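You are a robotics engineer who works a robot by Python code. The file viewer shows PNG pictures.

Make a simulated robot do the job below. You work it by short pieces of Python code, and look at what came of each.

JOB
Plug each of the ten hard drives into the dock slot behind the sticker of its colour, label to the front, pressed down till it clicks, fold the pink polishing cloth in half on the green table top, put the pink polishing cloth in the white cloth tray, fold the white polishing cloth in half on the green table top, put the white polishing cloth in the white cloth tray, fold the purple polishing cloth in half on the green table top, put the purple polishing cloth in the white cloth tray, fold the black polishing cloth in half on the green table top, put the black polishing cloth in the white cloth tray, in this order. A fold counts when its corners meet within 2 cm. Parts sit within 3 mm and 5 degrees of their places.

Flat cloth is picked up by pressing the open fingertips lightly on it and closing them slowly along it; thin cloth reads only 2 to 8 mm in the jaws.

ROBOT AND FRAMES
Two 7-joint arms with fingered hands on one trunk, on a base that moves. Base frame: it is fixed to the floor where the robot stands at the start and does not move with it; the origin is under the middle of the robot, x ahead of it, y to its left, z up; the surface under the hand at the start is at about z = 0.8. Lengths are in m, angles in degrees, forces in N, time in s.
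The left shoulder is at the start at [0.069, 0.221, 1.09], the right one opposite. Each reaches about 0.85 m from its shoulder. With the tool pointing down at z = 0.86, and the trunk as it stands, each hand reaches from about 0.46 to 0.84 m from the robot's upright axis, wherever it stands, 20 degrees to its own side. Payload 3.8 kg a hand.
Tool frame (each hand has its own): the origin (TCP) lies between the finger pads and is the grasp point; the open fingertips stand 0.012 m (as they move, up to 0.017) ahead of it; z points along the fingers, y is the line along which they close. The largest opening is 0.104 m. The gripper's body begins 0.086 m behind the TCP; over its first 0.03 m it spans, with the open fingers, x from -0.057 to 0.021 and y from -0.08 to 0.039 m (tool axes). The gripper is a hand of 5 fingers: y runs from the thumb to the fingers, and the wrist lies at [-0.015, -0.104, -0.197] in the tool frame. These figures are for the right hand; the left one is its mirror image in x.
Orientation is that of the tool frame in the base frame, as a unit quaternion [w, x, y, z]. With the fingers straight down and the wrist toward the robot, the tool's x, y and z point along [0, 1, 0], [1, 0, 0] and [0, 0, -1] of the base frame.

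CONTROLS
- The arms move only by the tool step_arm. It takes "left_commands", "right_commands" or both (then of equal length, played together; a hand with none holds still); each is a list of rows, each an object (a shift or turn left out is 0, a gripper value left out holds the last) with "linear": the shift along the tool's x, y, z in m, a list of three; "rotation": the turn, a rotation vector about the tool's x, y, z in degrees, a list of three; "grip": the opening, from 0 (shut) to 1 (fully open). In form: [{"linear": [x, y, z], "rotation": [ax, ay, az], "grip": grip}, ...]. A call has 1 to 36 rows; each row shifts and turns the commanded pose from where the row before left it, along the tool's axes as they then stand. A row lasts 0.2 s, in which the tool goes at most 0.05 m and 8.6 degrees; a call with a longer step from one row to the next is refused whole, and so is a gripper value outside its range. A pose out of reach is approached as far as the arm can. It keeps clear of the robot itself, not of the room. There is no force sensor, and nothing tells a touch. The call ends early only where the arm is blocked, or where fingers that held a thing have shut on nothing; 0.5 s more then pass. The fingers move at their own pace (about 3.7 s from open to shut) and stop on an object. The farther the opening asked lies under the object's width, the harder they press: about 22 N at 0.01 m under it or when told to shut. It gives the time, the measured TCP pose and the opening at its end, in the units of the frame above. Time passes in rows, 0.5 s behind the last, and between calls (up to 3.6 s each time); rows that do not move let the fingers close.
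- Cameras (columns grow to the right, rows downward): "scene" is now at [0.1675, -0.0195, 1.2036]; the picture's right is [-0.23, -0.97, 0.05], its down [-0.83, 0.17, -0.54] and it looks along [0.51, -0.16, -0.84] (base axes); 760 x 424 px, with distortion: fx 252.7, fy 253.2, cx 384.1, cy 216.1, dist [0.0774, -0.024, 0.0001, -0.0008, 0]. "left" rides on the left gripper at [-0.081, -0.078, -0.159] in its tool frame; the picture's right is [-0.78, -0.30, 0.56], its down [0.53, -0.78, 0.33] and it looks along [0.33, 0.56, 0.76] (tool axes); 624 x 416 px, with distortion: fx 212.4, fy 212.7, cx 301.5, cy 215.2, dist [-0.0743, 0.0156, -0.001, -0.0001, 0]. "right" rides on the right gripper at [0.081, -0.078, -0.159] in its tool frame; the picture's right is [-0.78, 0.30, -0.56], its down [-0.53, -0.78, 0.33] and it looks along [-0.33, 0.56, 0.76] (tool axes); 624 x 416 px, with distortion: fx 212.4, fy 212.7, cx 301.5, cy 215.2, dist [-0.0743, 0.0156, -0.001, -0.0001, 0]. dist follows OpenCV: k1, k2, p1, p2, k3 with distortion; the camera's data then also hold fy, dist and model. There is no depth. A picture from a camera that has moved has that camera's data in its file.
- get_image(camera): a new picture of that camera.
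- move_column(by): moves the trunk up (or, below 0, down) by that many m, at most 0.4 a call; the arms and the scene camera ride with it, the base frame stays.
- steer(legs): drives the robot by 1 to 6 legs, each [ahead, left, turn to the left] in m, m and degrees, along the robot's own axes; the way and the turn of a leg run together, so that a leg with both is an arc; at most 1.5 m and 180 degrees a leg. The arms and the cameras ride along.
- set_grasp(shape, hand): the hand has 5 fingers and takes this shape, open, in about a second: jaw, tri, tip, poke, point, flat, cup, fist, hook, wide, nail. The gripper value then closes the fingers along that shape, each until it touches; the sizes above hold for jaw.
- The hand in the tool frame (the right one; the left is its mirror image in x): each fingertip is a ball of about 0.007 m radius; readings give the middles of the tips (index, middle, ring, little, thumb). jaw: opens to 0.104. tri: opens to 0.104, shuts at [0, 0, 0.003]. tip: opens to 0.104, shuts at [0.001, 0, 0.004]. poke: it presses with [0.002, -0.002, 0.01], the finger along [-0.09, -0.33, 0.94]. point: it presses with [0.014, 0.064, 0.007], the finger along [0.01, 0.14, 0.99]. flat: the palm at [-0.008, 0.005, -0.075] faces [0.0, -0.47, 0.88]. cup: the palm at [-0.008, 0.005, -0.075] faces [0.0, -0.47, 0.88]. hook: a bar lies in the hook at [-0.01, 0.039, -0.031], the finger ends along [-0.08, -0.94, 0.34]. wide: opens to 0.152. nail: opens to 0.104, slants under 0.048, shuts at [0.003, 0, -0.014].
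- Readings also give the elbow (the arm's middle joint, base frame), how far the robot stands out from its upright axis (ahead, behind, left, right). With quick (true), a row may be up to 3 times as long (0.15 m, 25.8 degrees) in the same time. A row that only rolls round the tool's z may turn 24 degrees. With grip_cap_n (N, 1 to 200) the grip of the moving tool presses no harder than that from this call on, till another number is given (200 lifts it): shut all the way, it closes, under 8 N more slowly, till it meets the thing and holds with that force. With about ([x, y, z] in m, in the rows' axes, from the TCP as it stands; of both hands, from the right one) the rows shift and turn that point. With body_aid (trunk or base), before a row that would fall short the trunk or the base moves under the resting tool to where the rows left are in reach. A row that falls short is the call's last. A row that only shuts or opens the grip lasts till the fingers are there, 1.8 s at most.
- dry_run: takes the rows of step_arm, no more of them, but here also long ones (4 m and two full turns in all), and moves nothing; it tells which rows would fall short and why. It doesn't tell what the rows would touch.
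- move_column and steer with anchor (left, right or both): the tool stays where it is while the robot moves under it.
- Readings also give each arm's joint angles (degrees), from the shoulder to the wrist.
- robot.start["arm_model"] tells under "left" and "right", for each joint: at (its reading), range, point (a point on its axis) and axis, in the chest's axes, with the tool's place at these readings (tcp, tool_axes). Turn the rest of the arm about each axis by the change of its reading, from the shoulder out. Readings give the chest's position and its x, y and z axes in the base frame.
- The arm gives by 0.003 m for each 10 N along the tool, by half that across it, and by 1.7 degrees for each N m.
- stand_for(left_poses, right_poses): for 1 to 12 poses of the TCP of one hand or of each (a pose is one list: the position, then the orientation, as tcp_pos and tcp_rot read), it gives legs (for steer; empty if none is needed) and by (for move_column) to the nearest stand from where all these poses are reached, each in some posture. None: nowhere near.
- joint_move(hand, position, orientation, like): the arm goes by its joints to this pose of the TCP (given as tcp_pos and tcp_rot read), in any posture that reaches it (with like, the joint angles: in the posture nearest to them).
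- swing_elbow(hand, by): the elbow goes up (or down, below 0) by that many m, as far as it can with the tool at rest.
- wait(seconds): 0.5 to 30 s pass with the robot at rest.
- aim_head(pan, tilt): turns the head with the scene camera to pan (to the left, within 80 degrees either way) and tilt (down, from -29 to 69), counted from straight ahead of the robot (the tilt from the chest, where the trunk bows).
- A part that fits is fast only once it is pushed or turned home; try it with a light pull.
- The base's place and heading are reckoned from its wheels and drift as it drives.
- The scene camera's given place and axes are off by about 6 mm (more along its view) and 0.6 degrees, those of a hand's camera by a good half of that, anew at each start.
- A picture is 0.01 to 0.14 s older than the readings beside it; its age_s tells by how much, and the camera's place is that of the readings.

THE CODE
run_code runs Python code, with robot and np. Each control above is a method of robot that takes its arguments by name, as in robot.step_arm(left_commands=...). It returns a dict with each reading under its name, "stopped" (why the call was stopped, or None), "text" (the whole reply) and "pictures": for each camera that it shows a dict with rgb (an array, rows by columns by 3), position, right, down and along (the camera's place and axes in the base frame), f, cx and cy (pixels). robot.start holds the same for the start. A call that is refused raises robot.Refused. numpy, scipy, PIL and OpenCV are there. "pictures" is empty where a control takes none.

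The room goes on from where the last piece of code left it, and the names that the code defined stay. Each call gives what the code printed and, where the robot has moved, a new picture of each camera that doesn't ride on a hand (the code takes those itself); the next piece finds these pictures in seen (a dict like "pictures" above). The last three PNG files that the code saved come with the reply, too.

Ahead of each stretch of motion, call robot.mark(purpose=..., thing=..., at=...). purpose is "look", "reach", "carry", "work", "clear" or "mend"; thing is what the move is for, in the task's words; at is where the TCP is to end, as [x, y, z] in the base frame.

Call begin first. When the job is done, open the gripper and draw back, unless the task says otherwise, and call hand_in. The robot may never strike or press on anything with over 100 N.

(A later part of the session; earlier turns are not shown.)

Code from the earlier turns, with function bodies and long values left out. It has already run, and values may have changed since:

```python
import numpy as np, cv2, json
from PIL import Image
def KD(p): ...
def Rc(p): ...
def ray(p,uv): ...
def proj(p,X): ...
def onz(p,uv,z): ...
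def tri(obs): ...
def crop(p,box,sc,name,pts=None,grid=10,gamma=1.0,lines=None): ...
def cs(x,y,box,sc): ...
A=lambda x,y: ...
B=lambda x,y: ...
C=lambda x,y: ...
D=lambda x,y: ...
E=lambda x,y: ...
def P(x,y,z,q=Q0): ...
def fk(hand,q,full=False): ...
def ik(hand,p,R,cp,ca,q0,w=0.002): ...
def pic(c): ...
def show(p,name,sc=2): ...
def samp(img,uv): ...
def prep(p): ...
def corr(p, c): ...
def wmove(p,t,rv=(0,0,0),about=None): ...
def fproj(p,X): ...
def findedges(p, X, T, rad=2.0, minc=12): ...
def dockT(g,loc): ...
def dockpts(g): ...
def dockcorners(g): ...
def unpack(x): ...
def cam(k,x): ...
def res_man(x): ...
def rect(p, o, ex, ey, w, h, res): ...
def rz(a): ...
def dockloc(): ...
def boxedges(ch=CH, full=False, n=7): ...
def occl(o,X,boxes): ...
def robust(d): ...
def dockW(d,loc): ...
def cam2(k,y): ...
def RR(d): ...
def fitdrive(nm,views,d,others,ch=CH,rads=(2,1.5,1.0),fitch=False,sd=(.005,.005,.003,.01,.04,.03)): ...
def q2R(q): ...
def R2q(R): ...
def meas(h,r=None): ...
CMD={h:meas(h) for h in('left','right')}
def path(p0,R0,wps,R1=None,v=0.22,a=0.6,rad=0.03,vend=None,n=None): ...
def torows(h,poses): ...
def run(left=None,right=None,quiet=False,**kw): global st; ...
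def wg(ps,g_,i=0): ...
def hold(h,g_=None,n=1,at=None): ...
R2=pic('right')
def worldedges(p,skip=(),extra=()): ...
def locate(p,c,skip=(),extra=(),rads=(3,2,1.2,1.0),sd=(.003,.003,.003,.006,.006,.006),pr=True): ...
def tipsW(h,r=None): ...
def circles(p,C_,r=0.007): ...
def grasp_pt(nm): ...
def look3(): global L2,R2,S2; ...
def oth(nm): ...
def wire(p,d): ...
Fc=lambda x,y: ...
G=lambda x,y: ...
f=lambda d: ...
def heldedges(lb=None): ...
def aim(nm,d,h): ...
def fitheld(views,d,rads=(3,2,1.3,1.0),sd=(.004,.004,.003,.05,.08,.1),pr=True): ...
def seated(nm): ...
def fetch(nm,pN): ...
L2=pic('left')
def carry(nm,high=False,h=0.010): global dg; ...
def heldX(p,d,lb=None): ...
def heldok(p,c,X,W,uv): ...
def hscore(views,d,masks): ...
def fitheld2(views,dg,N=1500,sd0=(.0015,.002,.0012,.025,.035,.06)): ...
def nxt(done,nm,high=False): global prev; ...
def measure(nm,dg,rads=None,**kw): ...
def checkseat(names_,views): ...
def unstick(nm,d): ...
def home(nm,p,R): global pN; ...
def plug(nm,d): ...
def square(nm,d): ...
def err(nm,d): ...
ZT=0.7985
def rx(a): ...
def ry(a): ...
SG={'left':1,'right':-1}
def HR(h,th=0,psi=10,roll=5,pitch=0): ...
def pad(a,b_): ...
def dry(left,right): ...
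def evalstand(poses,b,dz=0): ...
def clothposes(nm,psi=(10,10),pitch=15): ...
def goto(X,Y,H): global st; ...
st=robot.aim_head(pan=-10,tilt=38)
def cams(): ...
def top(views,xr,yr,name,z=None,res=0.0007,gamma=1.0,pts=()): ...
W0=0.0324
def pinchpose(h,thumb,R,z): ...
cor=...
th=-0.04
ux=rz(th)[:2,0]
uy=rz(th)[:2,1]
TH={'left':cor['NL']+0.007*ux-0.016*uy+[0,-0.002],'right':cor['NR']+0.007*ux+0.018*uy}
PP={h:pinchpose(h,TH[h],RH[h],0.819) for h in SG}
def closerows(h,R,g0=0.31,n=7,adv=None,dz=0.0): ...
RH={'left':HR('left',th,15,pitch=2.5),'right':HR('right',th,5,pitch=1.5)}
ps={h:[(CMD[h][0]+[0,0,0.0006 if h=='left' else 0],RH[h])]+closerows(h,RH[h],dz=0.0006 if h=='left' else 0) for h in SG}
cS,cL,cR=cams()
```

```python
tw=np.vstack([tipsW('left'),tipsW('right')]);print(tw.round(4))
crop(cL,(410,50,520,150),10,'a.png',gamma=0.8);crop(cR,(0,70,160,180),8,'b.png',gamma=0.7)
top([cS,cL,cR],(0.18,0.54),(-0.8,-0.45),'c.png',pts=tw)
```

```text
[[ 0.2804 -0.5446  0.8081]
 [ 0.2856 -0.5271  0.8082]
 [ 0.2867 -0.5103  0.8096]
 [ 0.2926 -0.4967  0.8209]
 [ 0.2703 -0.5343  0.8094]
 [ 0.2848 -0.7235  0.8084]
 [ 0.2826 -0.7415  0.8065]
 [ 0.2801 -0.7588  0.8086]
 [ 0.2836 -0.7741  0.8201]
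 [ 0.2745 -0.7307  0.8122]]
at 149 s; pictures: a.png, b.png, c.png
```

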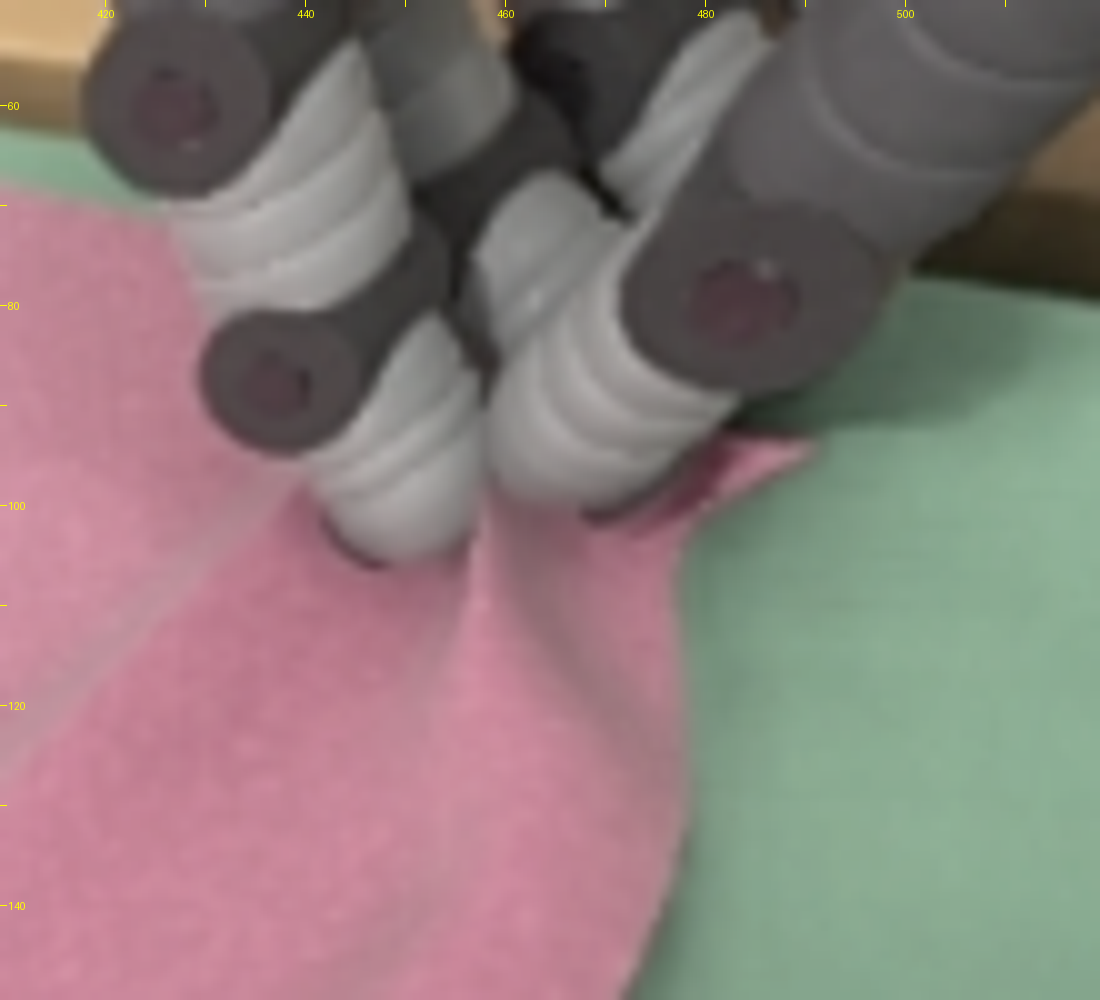

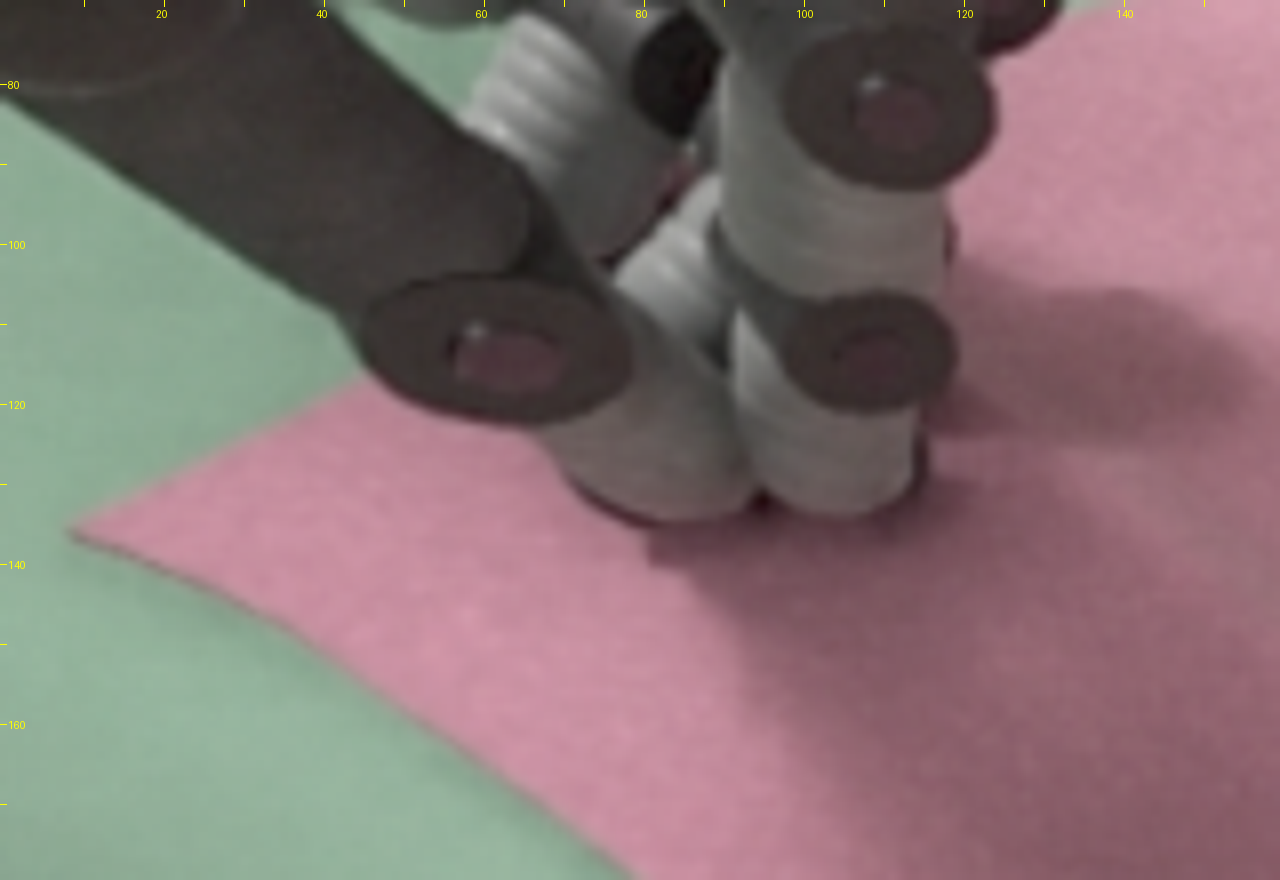

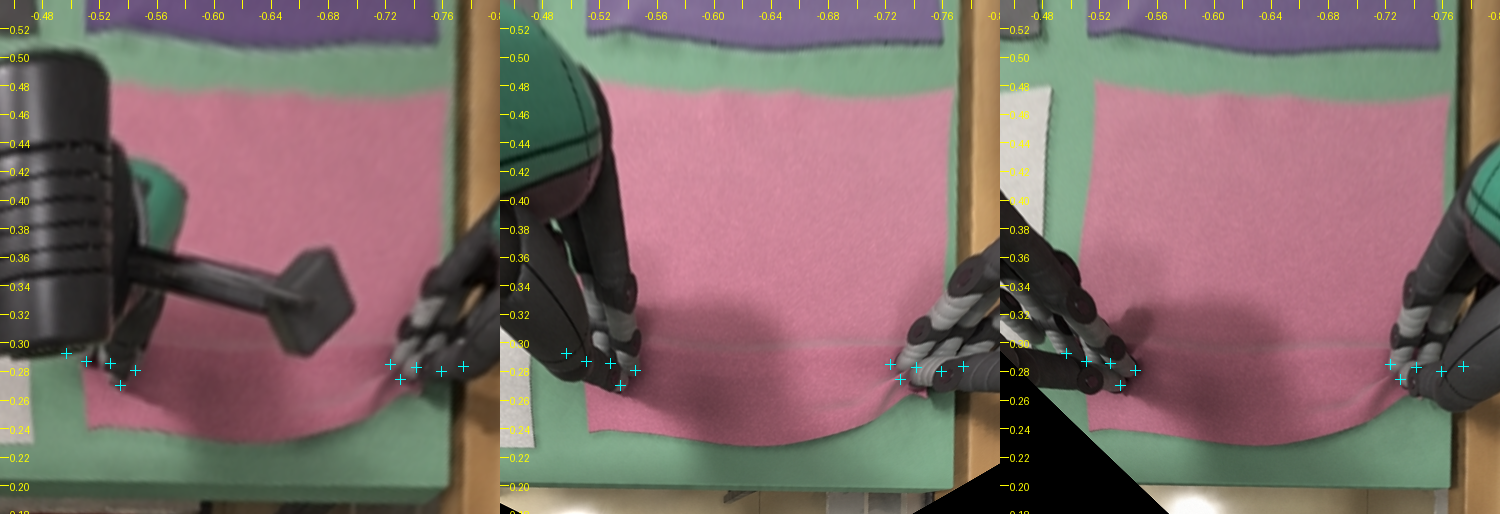

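```python
RH['left']=HR('left',th,15,pitch=6.5)
TH['left']=np.array([0.239,-0.5115])+0.007*ux-0.015*uy+[0,-0.002]
PP['left']=pinchpose('left',TH['left'],RH['left'],0.8095)
p,R=CMD['left']
robot.mark(purpose='mend',thing='pink polishing cloth',at=PP['left'].tolist())
up=PP['left']+[0,0,0.010]
ps=[(p+[0,0,0.009],R,None)]+wg(path(p+[0,0,0.009],R,[up],RH['left'],n=5),0.31)
run(left=ps)
st=robot.swing_elbow(hand='left',by=0.08);print(st['left_elbow'],st['left_joint angles'],st['left_tcp_pos'],st['stopped'])
run(left=path(*CMD['left'],[PP['left']],RH['left'],n=3));print(tipsW('left').round(4))
```

```text
left t 150.6 at [ 0.269  -0.5355  0.8195] meas-cmd mm [0.2 0.6 0. ] deg [-0.2  0.1  0. ] open 0.032 q [72.0, 26.4, -77.7, 117.2, 24.1, -85.6, 75.2]
[0.1791, -0.1461, 1.037] [91.5, 27.3, -95.4, 117.1, 33.7, -78.0, 89.0] [0.269, -0.5359, 0.8192] None
left t 152.6 at [ 0.2686 -0.5359  0.8136] meas-cmd mm [-0.2  0.2  4.1] deg [-0.1 -0.  -0.1] open 0.0324 q [90.7, 27.3, -95.7, 116.6, 32.8, -77.5, 89.0]
[[ 0.2886 -0.5491  0.8123]
 [ 0.2945 -0.5326  0.8115]
 [ 0.2997 -0.5174  0.8152]
 [ 0.3043 -0.5014  0.826 ]
 [ 0.2453 -0.5291  0.808 ]]
at 153 s; pictures: scene
```

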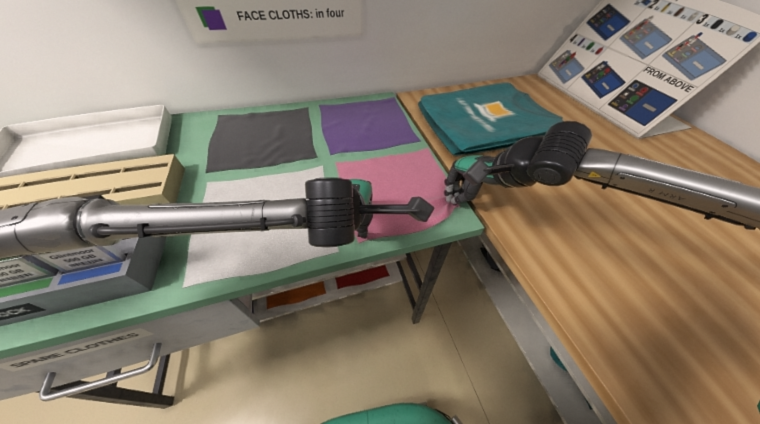

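```python
def closerows2(h,th,psi,pit,z,g0=0.31,n=7,roll=5):
    p=CMD[h][0].copy();p[2]=z;R=HR(h,th,psi,roll);yv=R[:,1].copy();yv[2]=0;yv/=np.linalg.norm(yv);adv=g0*0.104/2;out=[]
    for i in range(n):
        f=(i+1)/n;sep=0.015+g0*0.104*(1-f)
        out.append((p+yv*adv*f,HR(h,th,psi,roll,pitch=min(7,pit*0.047/sep)),g0*(1-f)))
    return out+hold(h,0.0,2,at=out[-1][:2])
p=CMD['left'][0].copy();p[2]=0.8095
ps=[(p,HR('left',th,15,pitch=3.2))]+closerows2('left',th,15,3.0,0.8095)
run(left=ps);print(st['left_fingertips'],tipsW('left').round(4),st['right_opening'])
look3();cS,cL,cR=cams()
crop(cR,(0,60,200,190),6,'a.png',gamma=0.7);show(L2,'b.png')
```

```text
left t 155.1 at [ 0.2841 -0.5415  0.81  ] meas-cmd mm [-0.1 -0.6  0.5] deg [-0.2 -0.2 -0. ] open 0.0037 q [90.2, 26.3, -95.4, 113.5, 32.0, -75.9, 87.7]
[[-0.0079, 0.008, 0.0043], [0.0113, 0.0076, 0.0026], [0.0264, 0.0049, 0.0001], [0.0429, 0.0055, -0.0121], [-0.0008, 0.0038, -0.0032]] [[ 0.2897 -0.5518  0.8072]
 [ 0.295  -0.5333  0.8077]
 [ 0.2968 -0.5179  0.809 ]
 [ 0.3012 -0.5013  0.8202]
 [ 0.2871 -0.5431  0.8137]] 0.0048
at 155 s; pictures: scene, a.png, b.png
```

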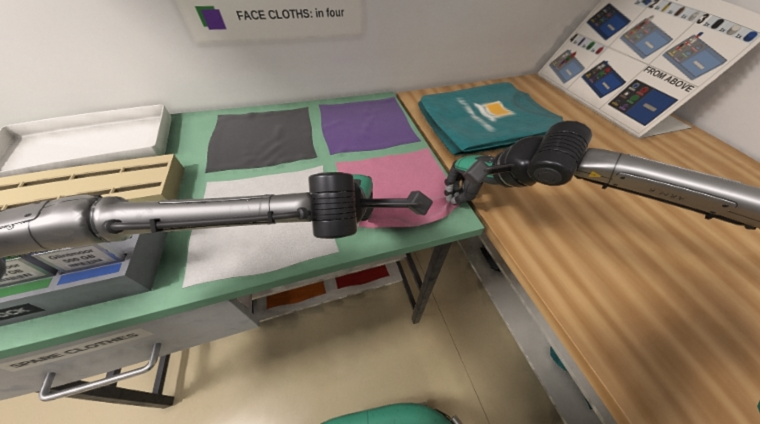

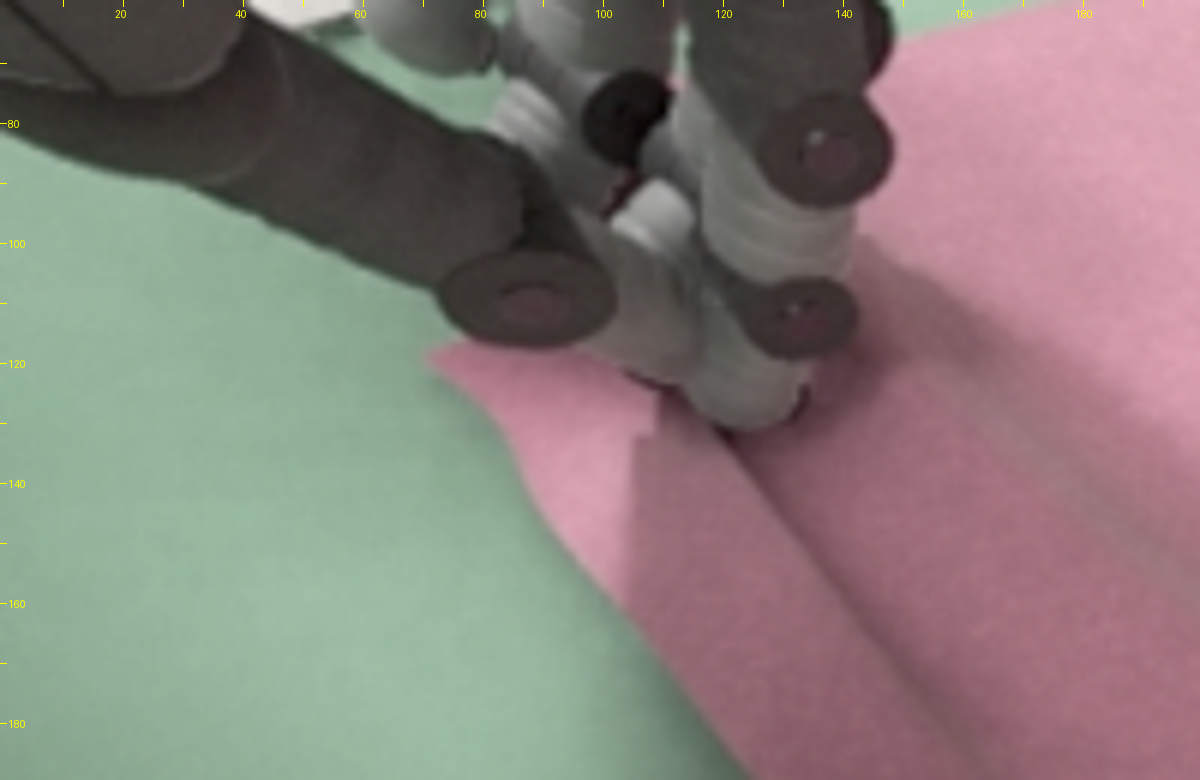

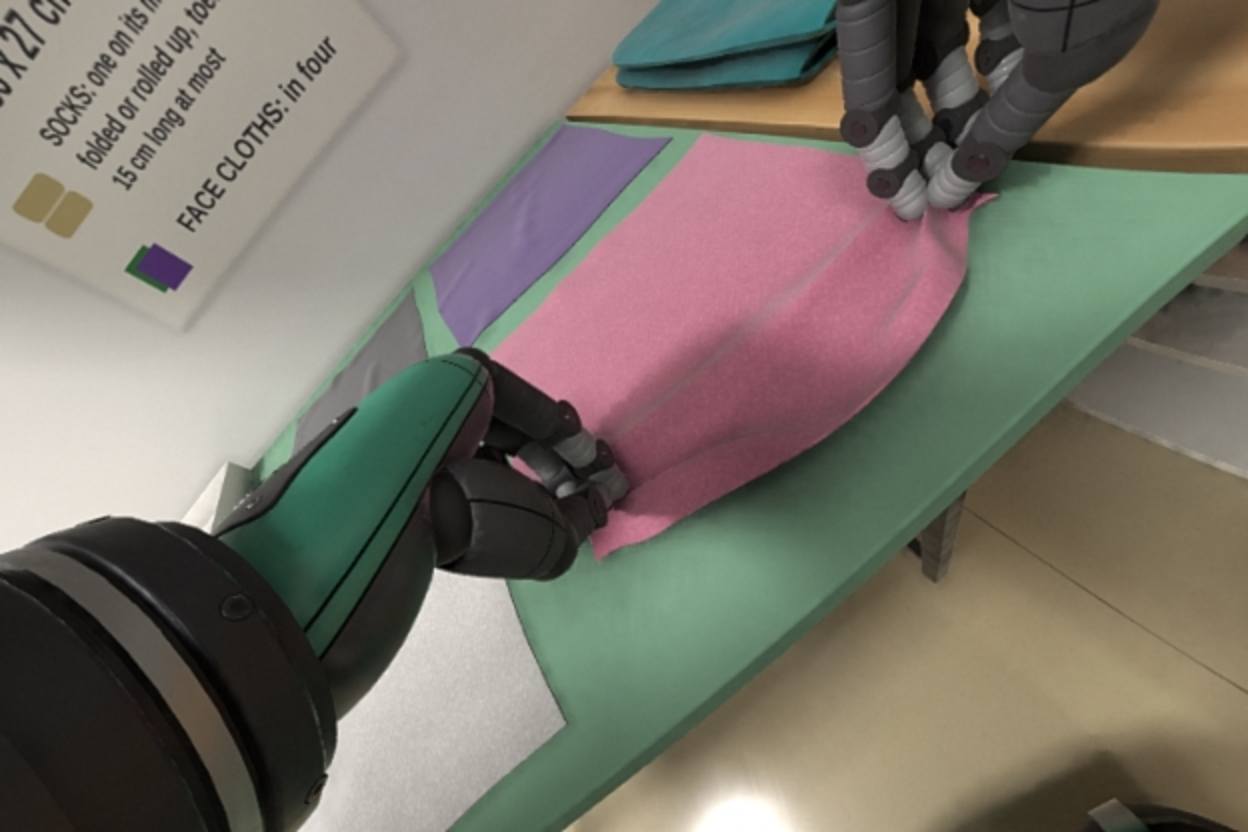

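```python
P0={h:CMD[h][0].copy() for h in SG};U=np.r_[ux,0];Vv=np.r_[uy,0];Z=np.array([0,0,1.])
mid={h:P0[h]+U*0.075+Z*0.068 for h in SG}
robot.mark(purpose='work',thing='pink polishing cloth',at=mid['left'].tolist())
ps={h:path(*CMD[h],[P0[h]+U*0.012+Z*0.045,mid[h]],HR(h,th,{'left':15,'right':5}[h],pitch=3),rad=0.04,v=0.1,a=0.2,n=8) for h in SG}
run(**ps)
def view(xr,yr,box=None):
    global cS,cL,cR
    look3();cS,cL,cR=cams()
    Image.fromarray(np.hstack([L2['rgb'][:340,180:],R2['rgb'][:340,:444]])).resize((1776,680),Image.BICUBIC).save('a.png')
    top([cS,cL,cR],xr,yr,'b.png')
    c=fproj(cS,np.array([[np.mean(xr),np.mean(yr),ZT+0.03]]))[0].astype(int)
    crop(cS,(max(0,c[0]-110),max(0,c[1]-80),c[0]+110,c[1]+70),5,'c.png')
view((0.2,0.54),(-0.8,-0.45))
```

```text
left t 157.5 at [ 0.3586 -0.5442  0.878 ] meas-cmd mm [-0.6 -0.3  0.5] deg [-0.  -0.1 -0.2] open 0.0 q [97.1, 24.6, -88.2, 99.1, 49.5, -71.5, 72.3]
right t 157.5 at [ 0.3486 -0.7348  0.8778] meas-cmd mm [-0.3 -0.4  0.3] deg [-0.   0.2 -0.1] open 0.0048 q [76.6, 63.4, -63.5, 106.9, -116.9, 60.1, -145.3]
at 158 s; pictures: scene, a.png, b.png, c.png
```

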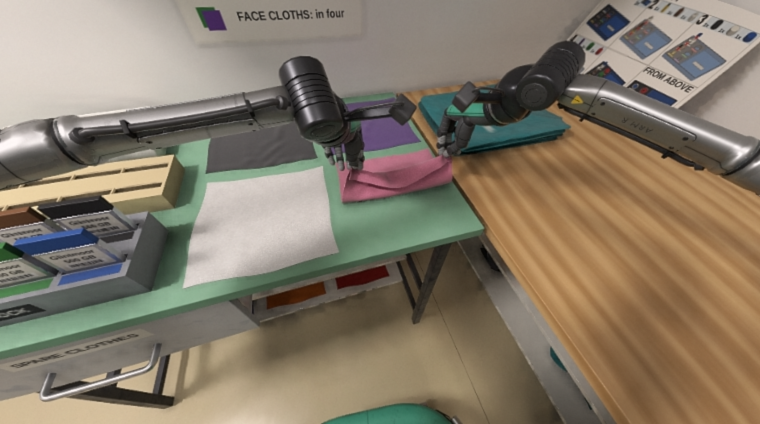

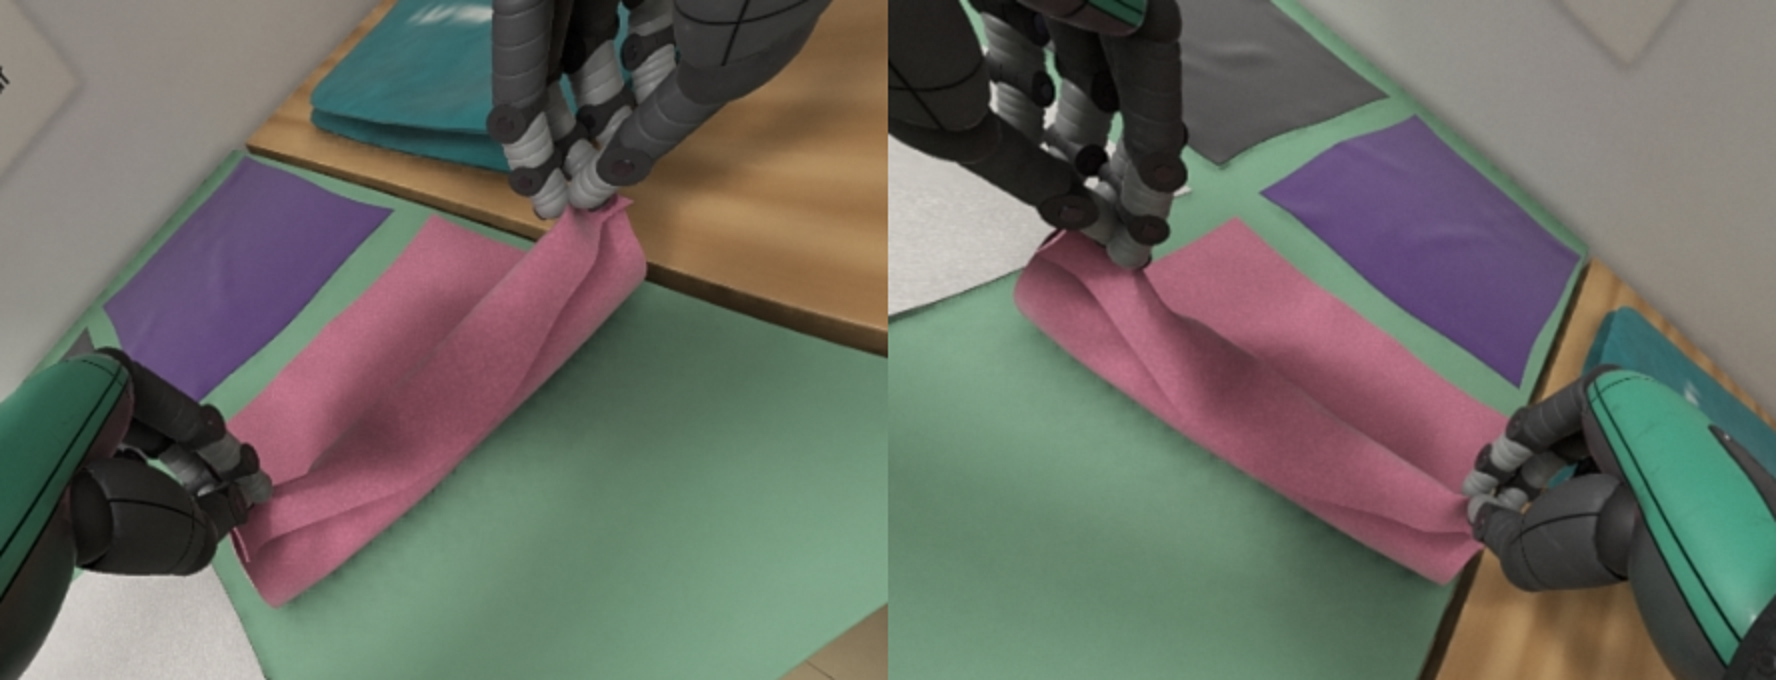

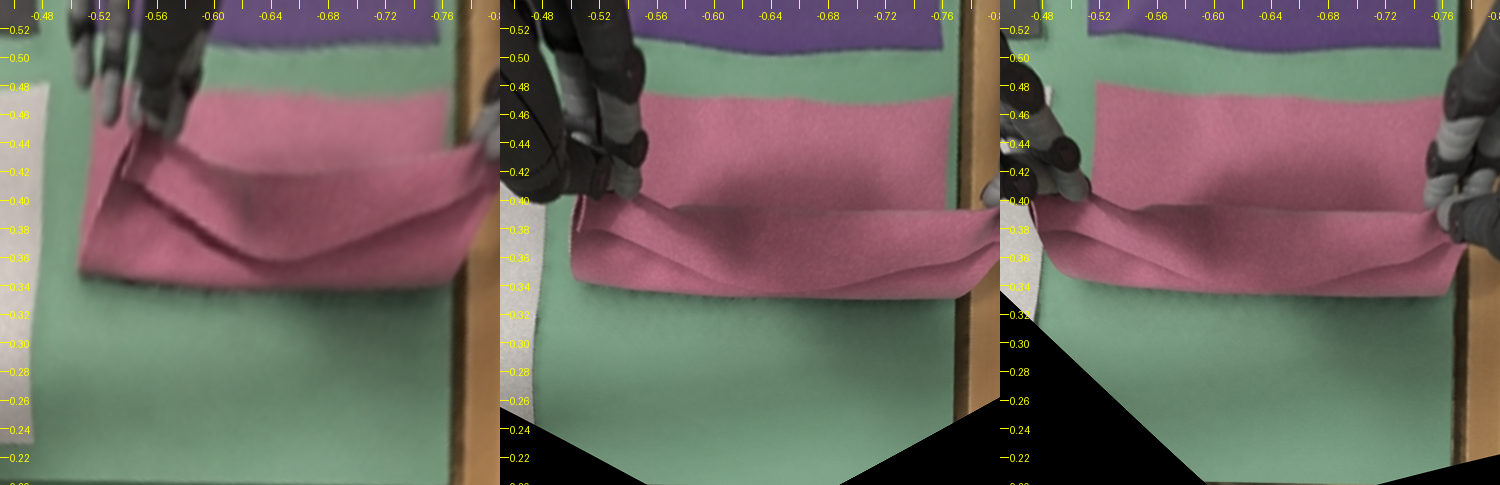

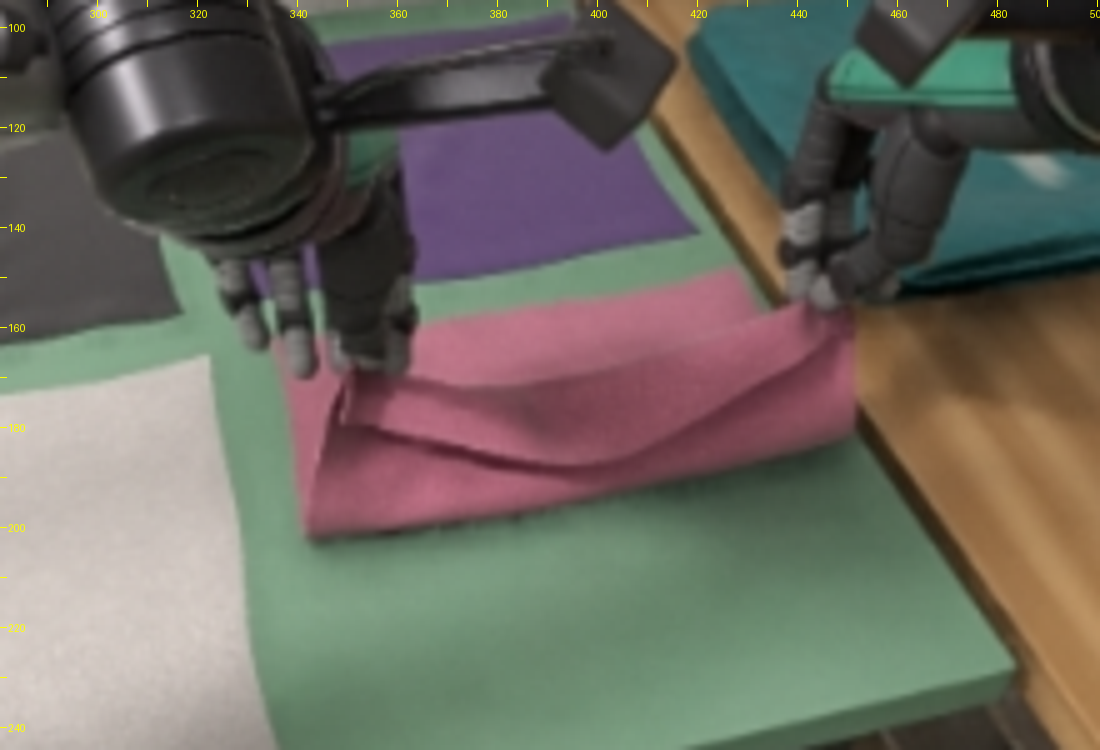

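```python
print(st['left_fingertips'],st['right_fingertips']);tw=np.vstack([tipsW('left'),tipsW('right')]);print(tw.round(4))
crop(cL,(400,60,520,180),8,'a.png',gamma=0.8);crop(cR,(50,70,170,190),8,'b.png',gamma=0.7);crop(cL,(260,200,400,320),8,'c.png',gamma=0.8)
H_=lambda x,y:(x/2+180-.25,y/2-.25);J_=lambda x,y:((x-888)/2-.25,y/2-.25);K_=lambda x,y:cs(x,y,(280,95),5)
print('left corner',tri([(cL,H_(250,563)),(cR,J_(1037,246))]))
print('right corner',tri([(cL,H_(634,201)),(cR,J_(1478,545))]))
print('flap mid',tri([(cL,H_(480,440)),(cR,J_(1240,465))]))
```

```text
[[-0.0098, 0.0063, 0.0031], [0.0108, 0.0065, 0.0029], [0.0264, 0.0013, 0.0006], [0.0423, 0.0024, -0.0116], [-0.0007, 0.0053, -0.002]] [[0.0064, 0.0122, 0.0036], [-0.011, 0.0091, 0.004], [-0.0273, 0.0038, 0.001], [-0.0419, 0.0072, -0.0121], [0.001, 0.0015, -0.0015]]
[[ 0.3617 -0.5557  0.876 ]
 [ 0.3681 -0.5361  0.8747]
 [ 0.3679 -0.5196  0.8755]
 [ 0.3734 -0.5037  0.8866]
 [ 0.3634 -0.5463  0.8803]
 [ 0.3606 -0.7276  0.8753]
 [ 0.3584 -0.745   0.8734]
 [ 0.3538 -0.7617  0.8747]
 [ 0.3573 -0.7772  0.8868]
 [ 0.35   -0.7339  0.8794]]
left corner (array([ 0.34569478, -0.5269491 ,  0.86329486]), [array([-2.1, -2.2]), array([-2.3,  2.8])])
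right corner (array([ 0.33152651, -0.74219061,  0.87417089]), [array([-1.9, -1. ]), array([-0.8,  1.6])])
flap mid (array([ 0.31883569, -0.63717775,  0.84596898]), [array([-2. , -1.5]), array([-1.4,  2. ])])
at 158 s; pictures: a.png, b.png, c.png
```

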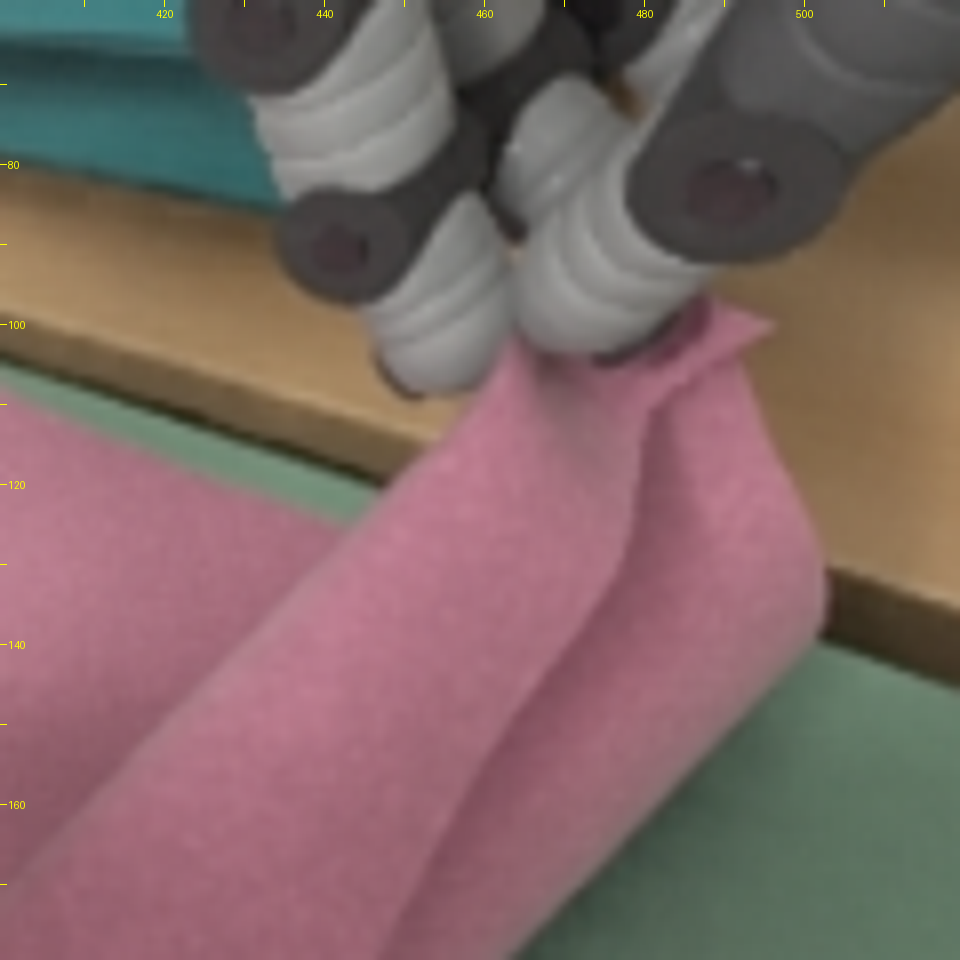

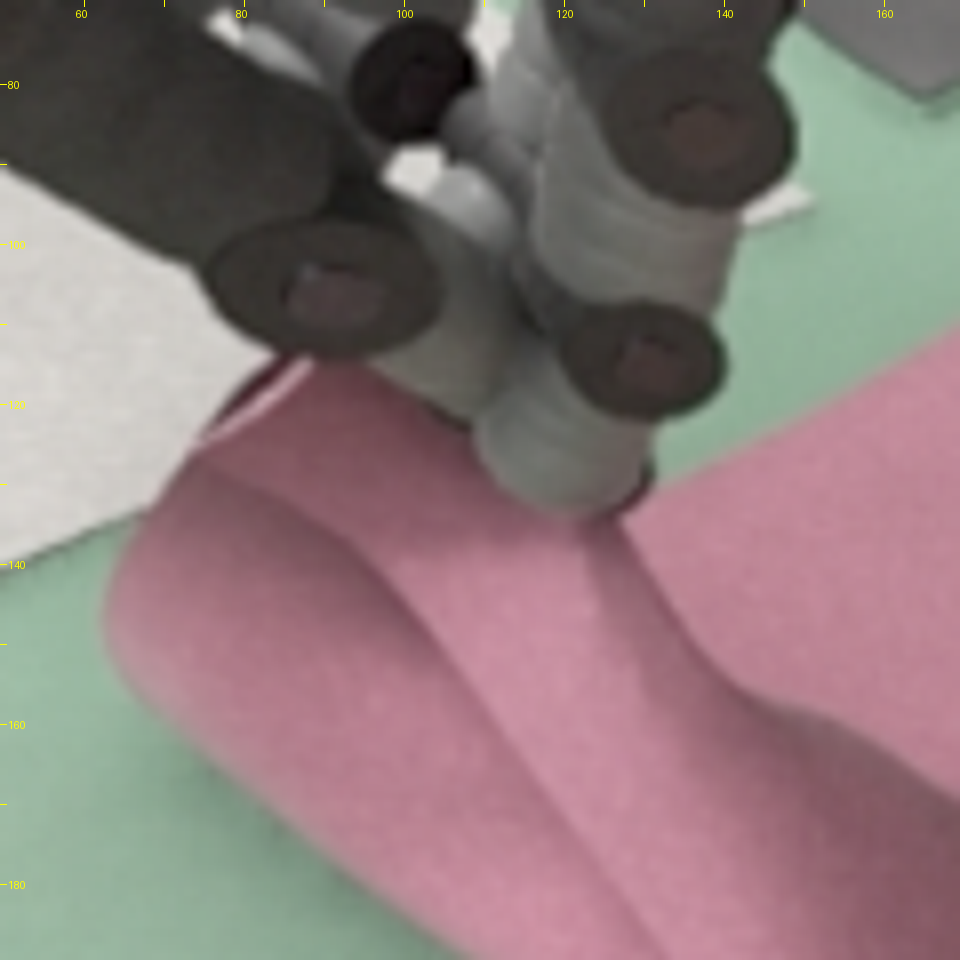

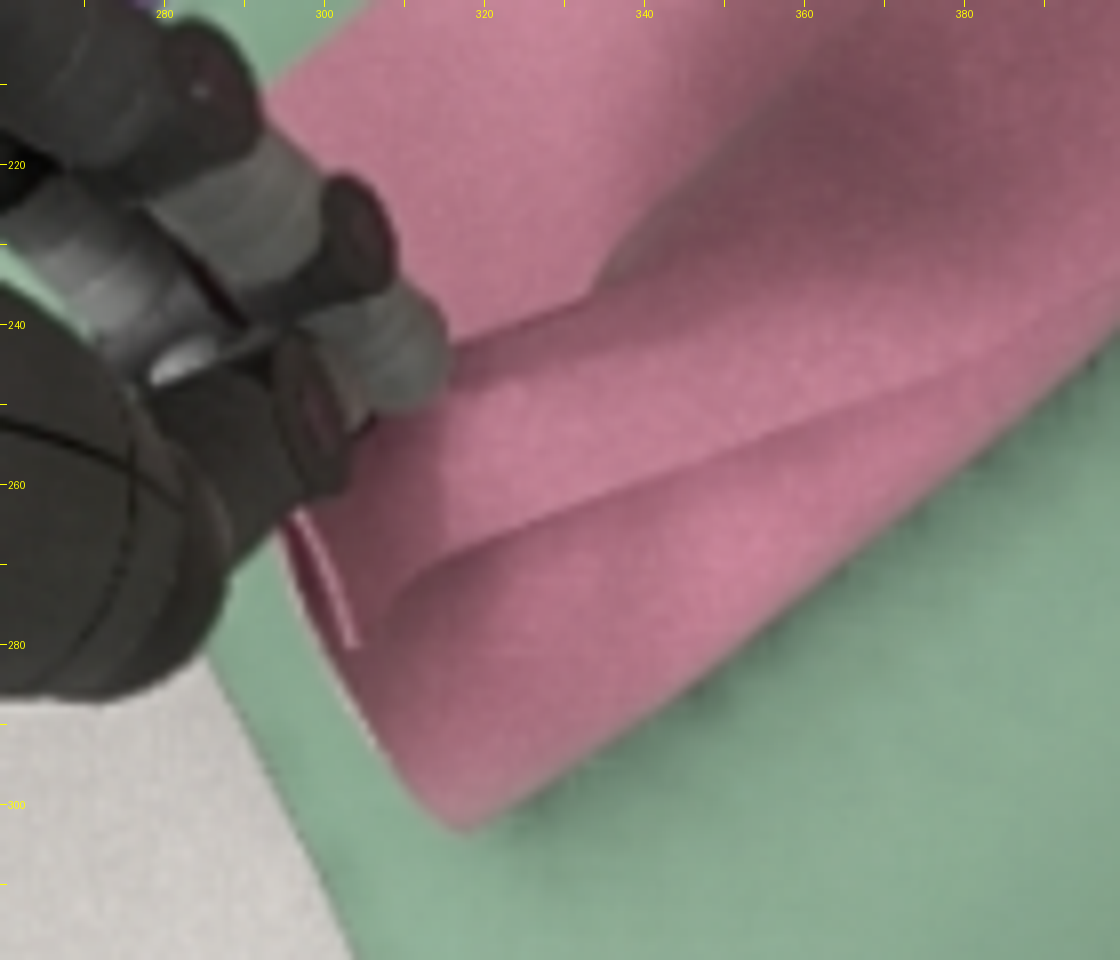

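```python
PSI={'left':15,'right':5}
end={h:P0[h]-U*0.019+Z*0.006 for h in SG}
robot.mark(purpose='mend',thing='pink polishing cloth',at=end['left'].tolist())
ps={}
for h in SG:
    a=path(*CMD[h],[P0[h]-U*0.036+Z*0.052,end[h]],HR(h,th,PSI[h],pitch=2),rad=0.03,v=0.1,a=0.2,n=10)
    ps[h]=a+hold(h,0.31,1,at=a[-1])
run(**ps)
ps={h:path(*CMD[h],[end[h]+Z*0.035,end[h]+Z*0.035+U*0.09],HR(h,th,PSI[h],pitch=2),rad=0.03,v=0.15,a=0.4,n=6) for h in SG}
run(**ps)
view((0.18,0.54),(-0.8,-0.45))
```

```text
left t 160.8 at [ 0.2653 -0.5406  0.8154] meas-cmd mm [ 0.1 -0.5 -0.1] deg [-0.2 -0.2  0. ] open 0.0316 q [90.9, 26.6, -93.7, 114.8, 38.6, -77.0, 87.0]
right t 160.8 at [ 0.2546 -0.7311  0.8157] meas-cmd mm [-0.4 -0.5  0.2] deg [ 0.1 -0.1 -0. ] open 0.0333 q [65.4, 79.3, -66.4, 125.3, -125.8, 50.1, -134.0]
left t 162.6 at [ 0.3553 -0.5443  0.8502] meas-cmd mm [ 0.1 -0.6 -0.3] deg [-0.2  0.  -0.1] open 0.0319 q [95.2, 24.5, -90.0, 98.6, 48.0, -69.4, 73.6]
right t 162.6 at [ 0.3447 -0.7349  0.8508] meas-cmd mm [-0.2 -0.7  0.3] deg [ 0.2 -0.1 -0. ] open 0.0333 q [75.8, 64.0, -66.5, 106.8, -118.1, 57.0, -144.3]
at 163 s; pictures: scene, a.png, b.png, c.png
```

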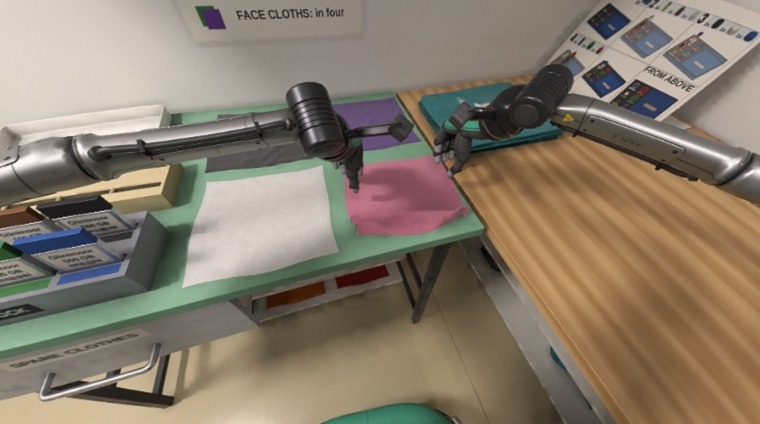

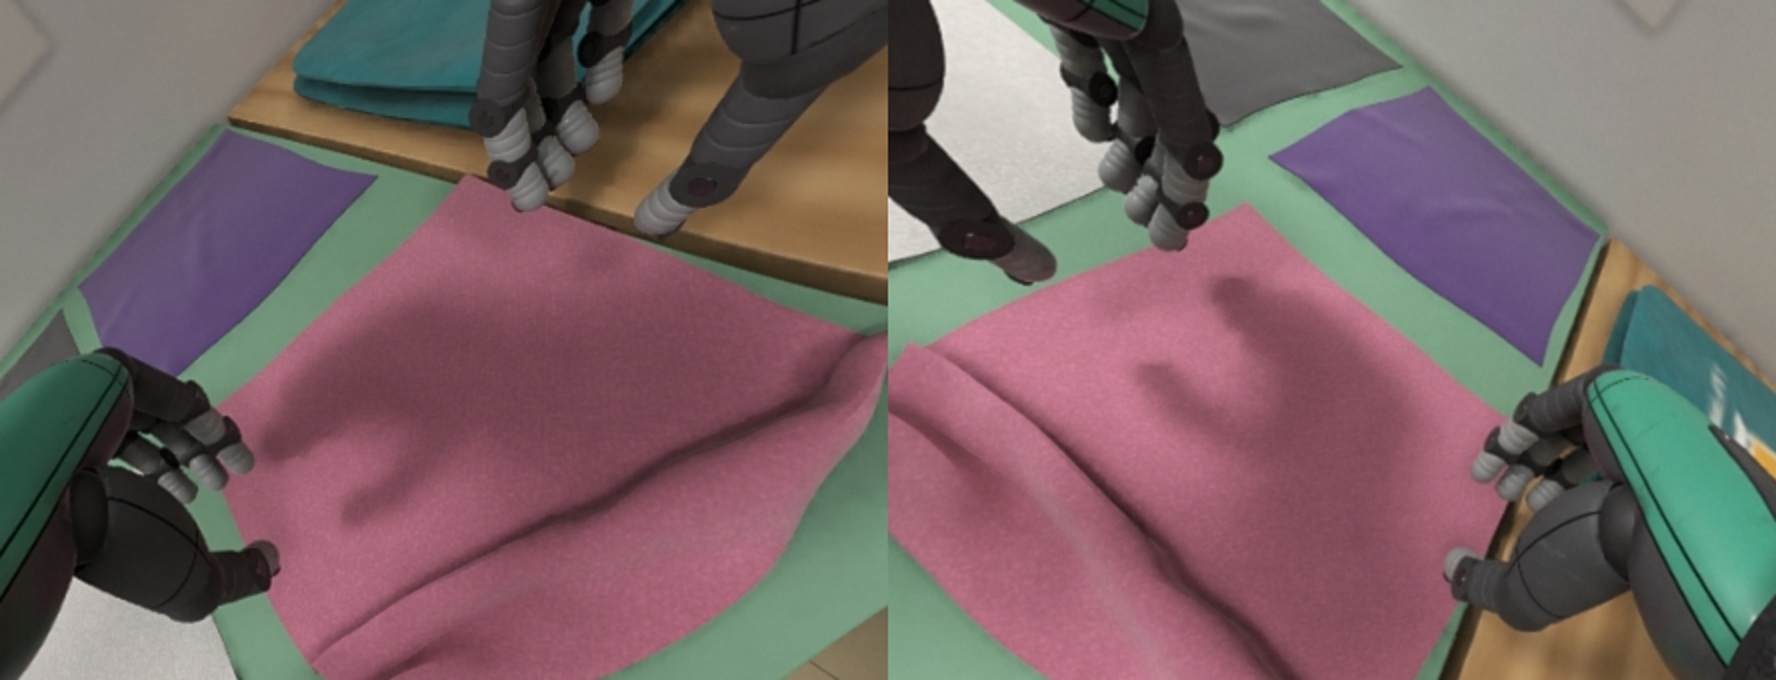

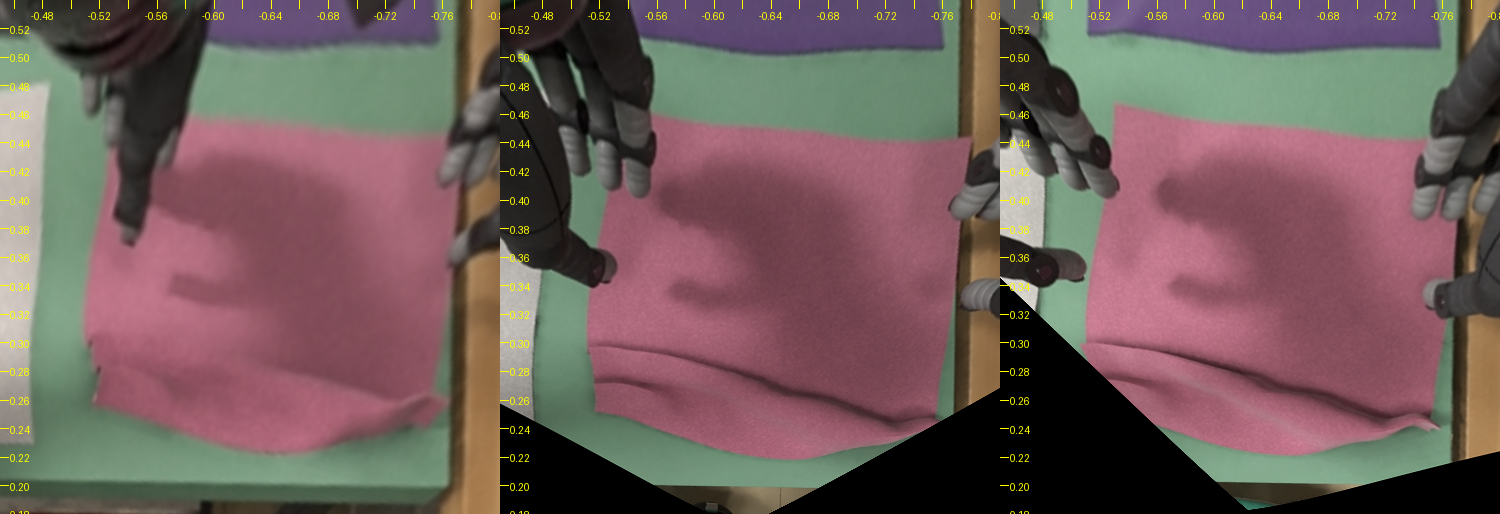

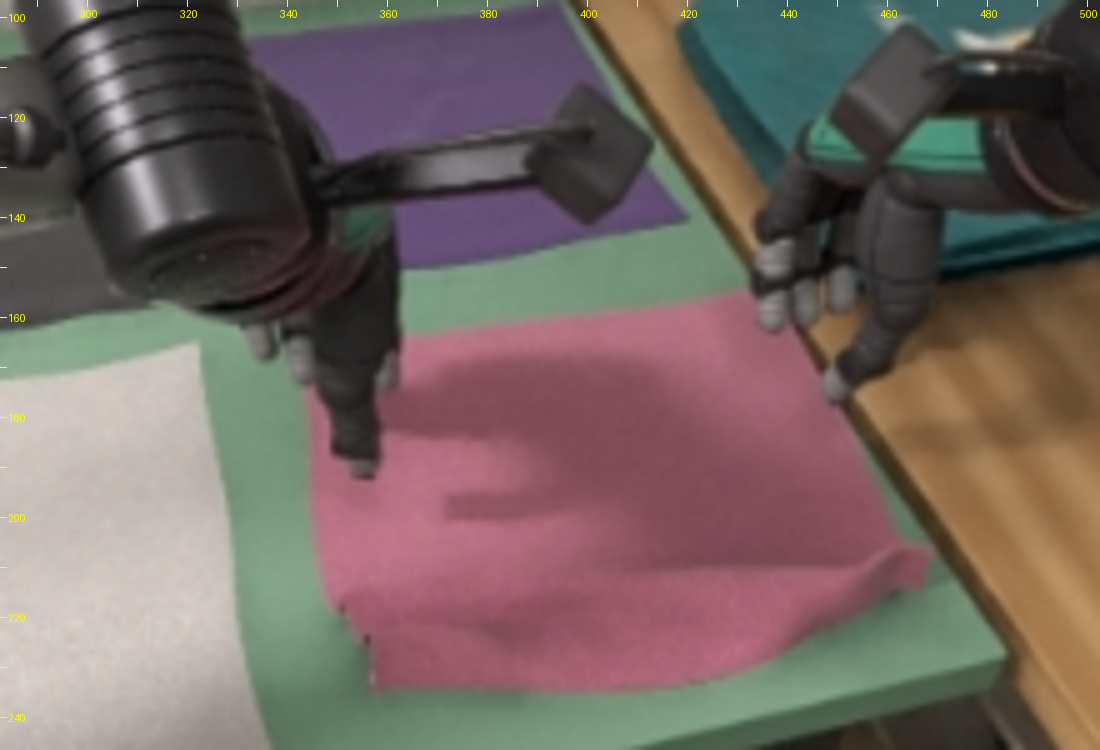

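```python
OFF={'left':np.array([0,-0.002,0]),'right':np.array([0.002,0.002,0])}
PIT={'left':3.0,'right':1.7};ZP={'left':0.8095,'right':0.809}
def pinch_rows(h,c,th,psi,z,g0=0.31,n=7,roll=5,adv=0.0):
    """descend is done by the caller; rows that close symmetrically about c"""
    out=[];yv=HR(h,th,psi,0)[:,1]
    for i in range(n):
        f=(i+1)/n;sep=0.015+g0*0.104*(1-f)
        out.append((np.r_[c[:2],z]+yv*adv*f,HR(h,th,psi,roll,pitch=min(7,PIT[h]*0.047/sep)),g0*(1-f)))
    return out+hold(h,0.0,2,at=out[-1][:2])
print(onz(cR,J_(1250,204),0.801),onz(cL,H_(467,176),0.801))
FL=np.array([0.466,-0.531,0]);FR=np.array([0.442,-0.778,0]);th=np.arctan2(-(FL-FR)[0],(FL-FR)[1]);U=rz(th)[:,0];Vv=rz(th)[:,1];print(th)
Cc={'left':FL-U*0.125-Vv*0.028+OFF['left'],'right':FR-U*0.125+Vv*0.030+OFF['right']};print(Cc)
robot.mark(purpose='reach',thing='pink polishing cloth',at=np.r_[Cc['left'][:2],0.81].tolist())
PSI={'left':13,'right':7}
ps={h:path(*CMD[h],[np.r_[Cc[h][:2],0.83],np.r_[Cc[h][:2],ZP[h]]],HR(h,th,PSI[h],pitch=PIT[h]),rad=0.012,v=0.08,a=0.12,n=6) for h in SG}
run(**ps);print(np.vstack([tipsW('left'),tipsW('right')]).round(4))
view((0.18,0.54),(-0.8,-0.45))
```

```text
[ 0.46631735 -0.534087    0.801     ] [ 0.44052109 -0.77706103  0.801     ]
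-0.09686192369459899
{'left': array([ 0.33887804, -0.54877994,  0.        ]), 'right': array([ 0.32248725, -0.73405181,  0.        ])}
left t 164.1 at [ 0.3386 -0.5486  0.8119] meas-cmd mm [-0.3  0.2  2.4] deg [-0.1 -0.2 -0.1] open 0.0323 q [91.2, 24.2, -92.5, 100.3, 41.4, -67.8, 76.9]
right t 164.1 at [ 0.3216 -0.7343  0.8103] meas-cmd mm [-0.9 -0.2  1.3] deg [ 0.2 -0.2  0.2] open 0.0335 q [70.7, 66.9, -68.4, 110.3, -123.6, 52.6, -139.3]
[[ 0.3586 -0.5621  0.8101]
 [ 0.3643 -0.546   0.8083]
 [ 0.3698 -0.5298  0.8106]
 [ 0.377  -0.5158  0.8217]
 [ 0.3153 -0.5408  0.8071]
 [ 0.3454 -0.7276  0.8079]
 [ 0.3454 -0.7445  0.8065]
 [ 0.3462 -0.7604  0.8089]
 [ 0.3489 -0.7771  0.8191]
 [ 0.2972 -0.7343  0.8072]]
at 164 s; pictures: scene, a.png, b.png, c.png
```

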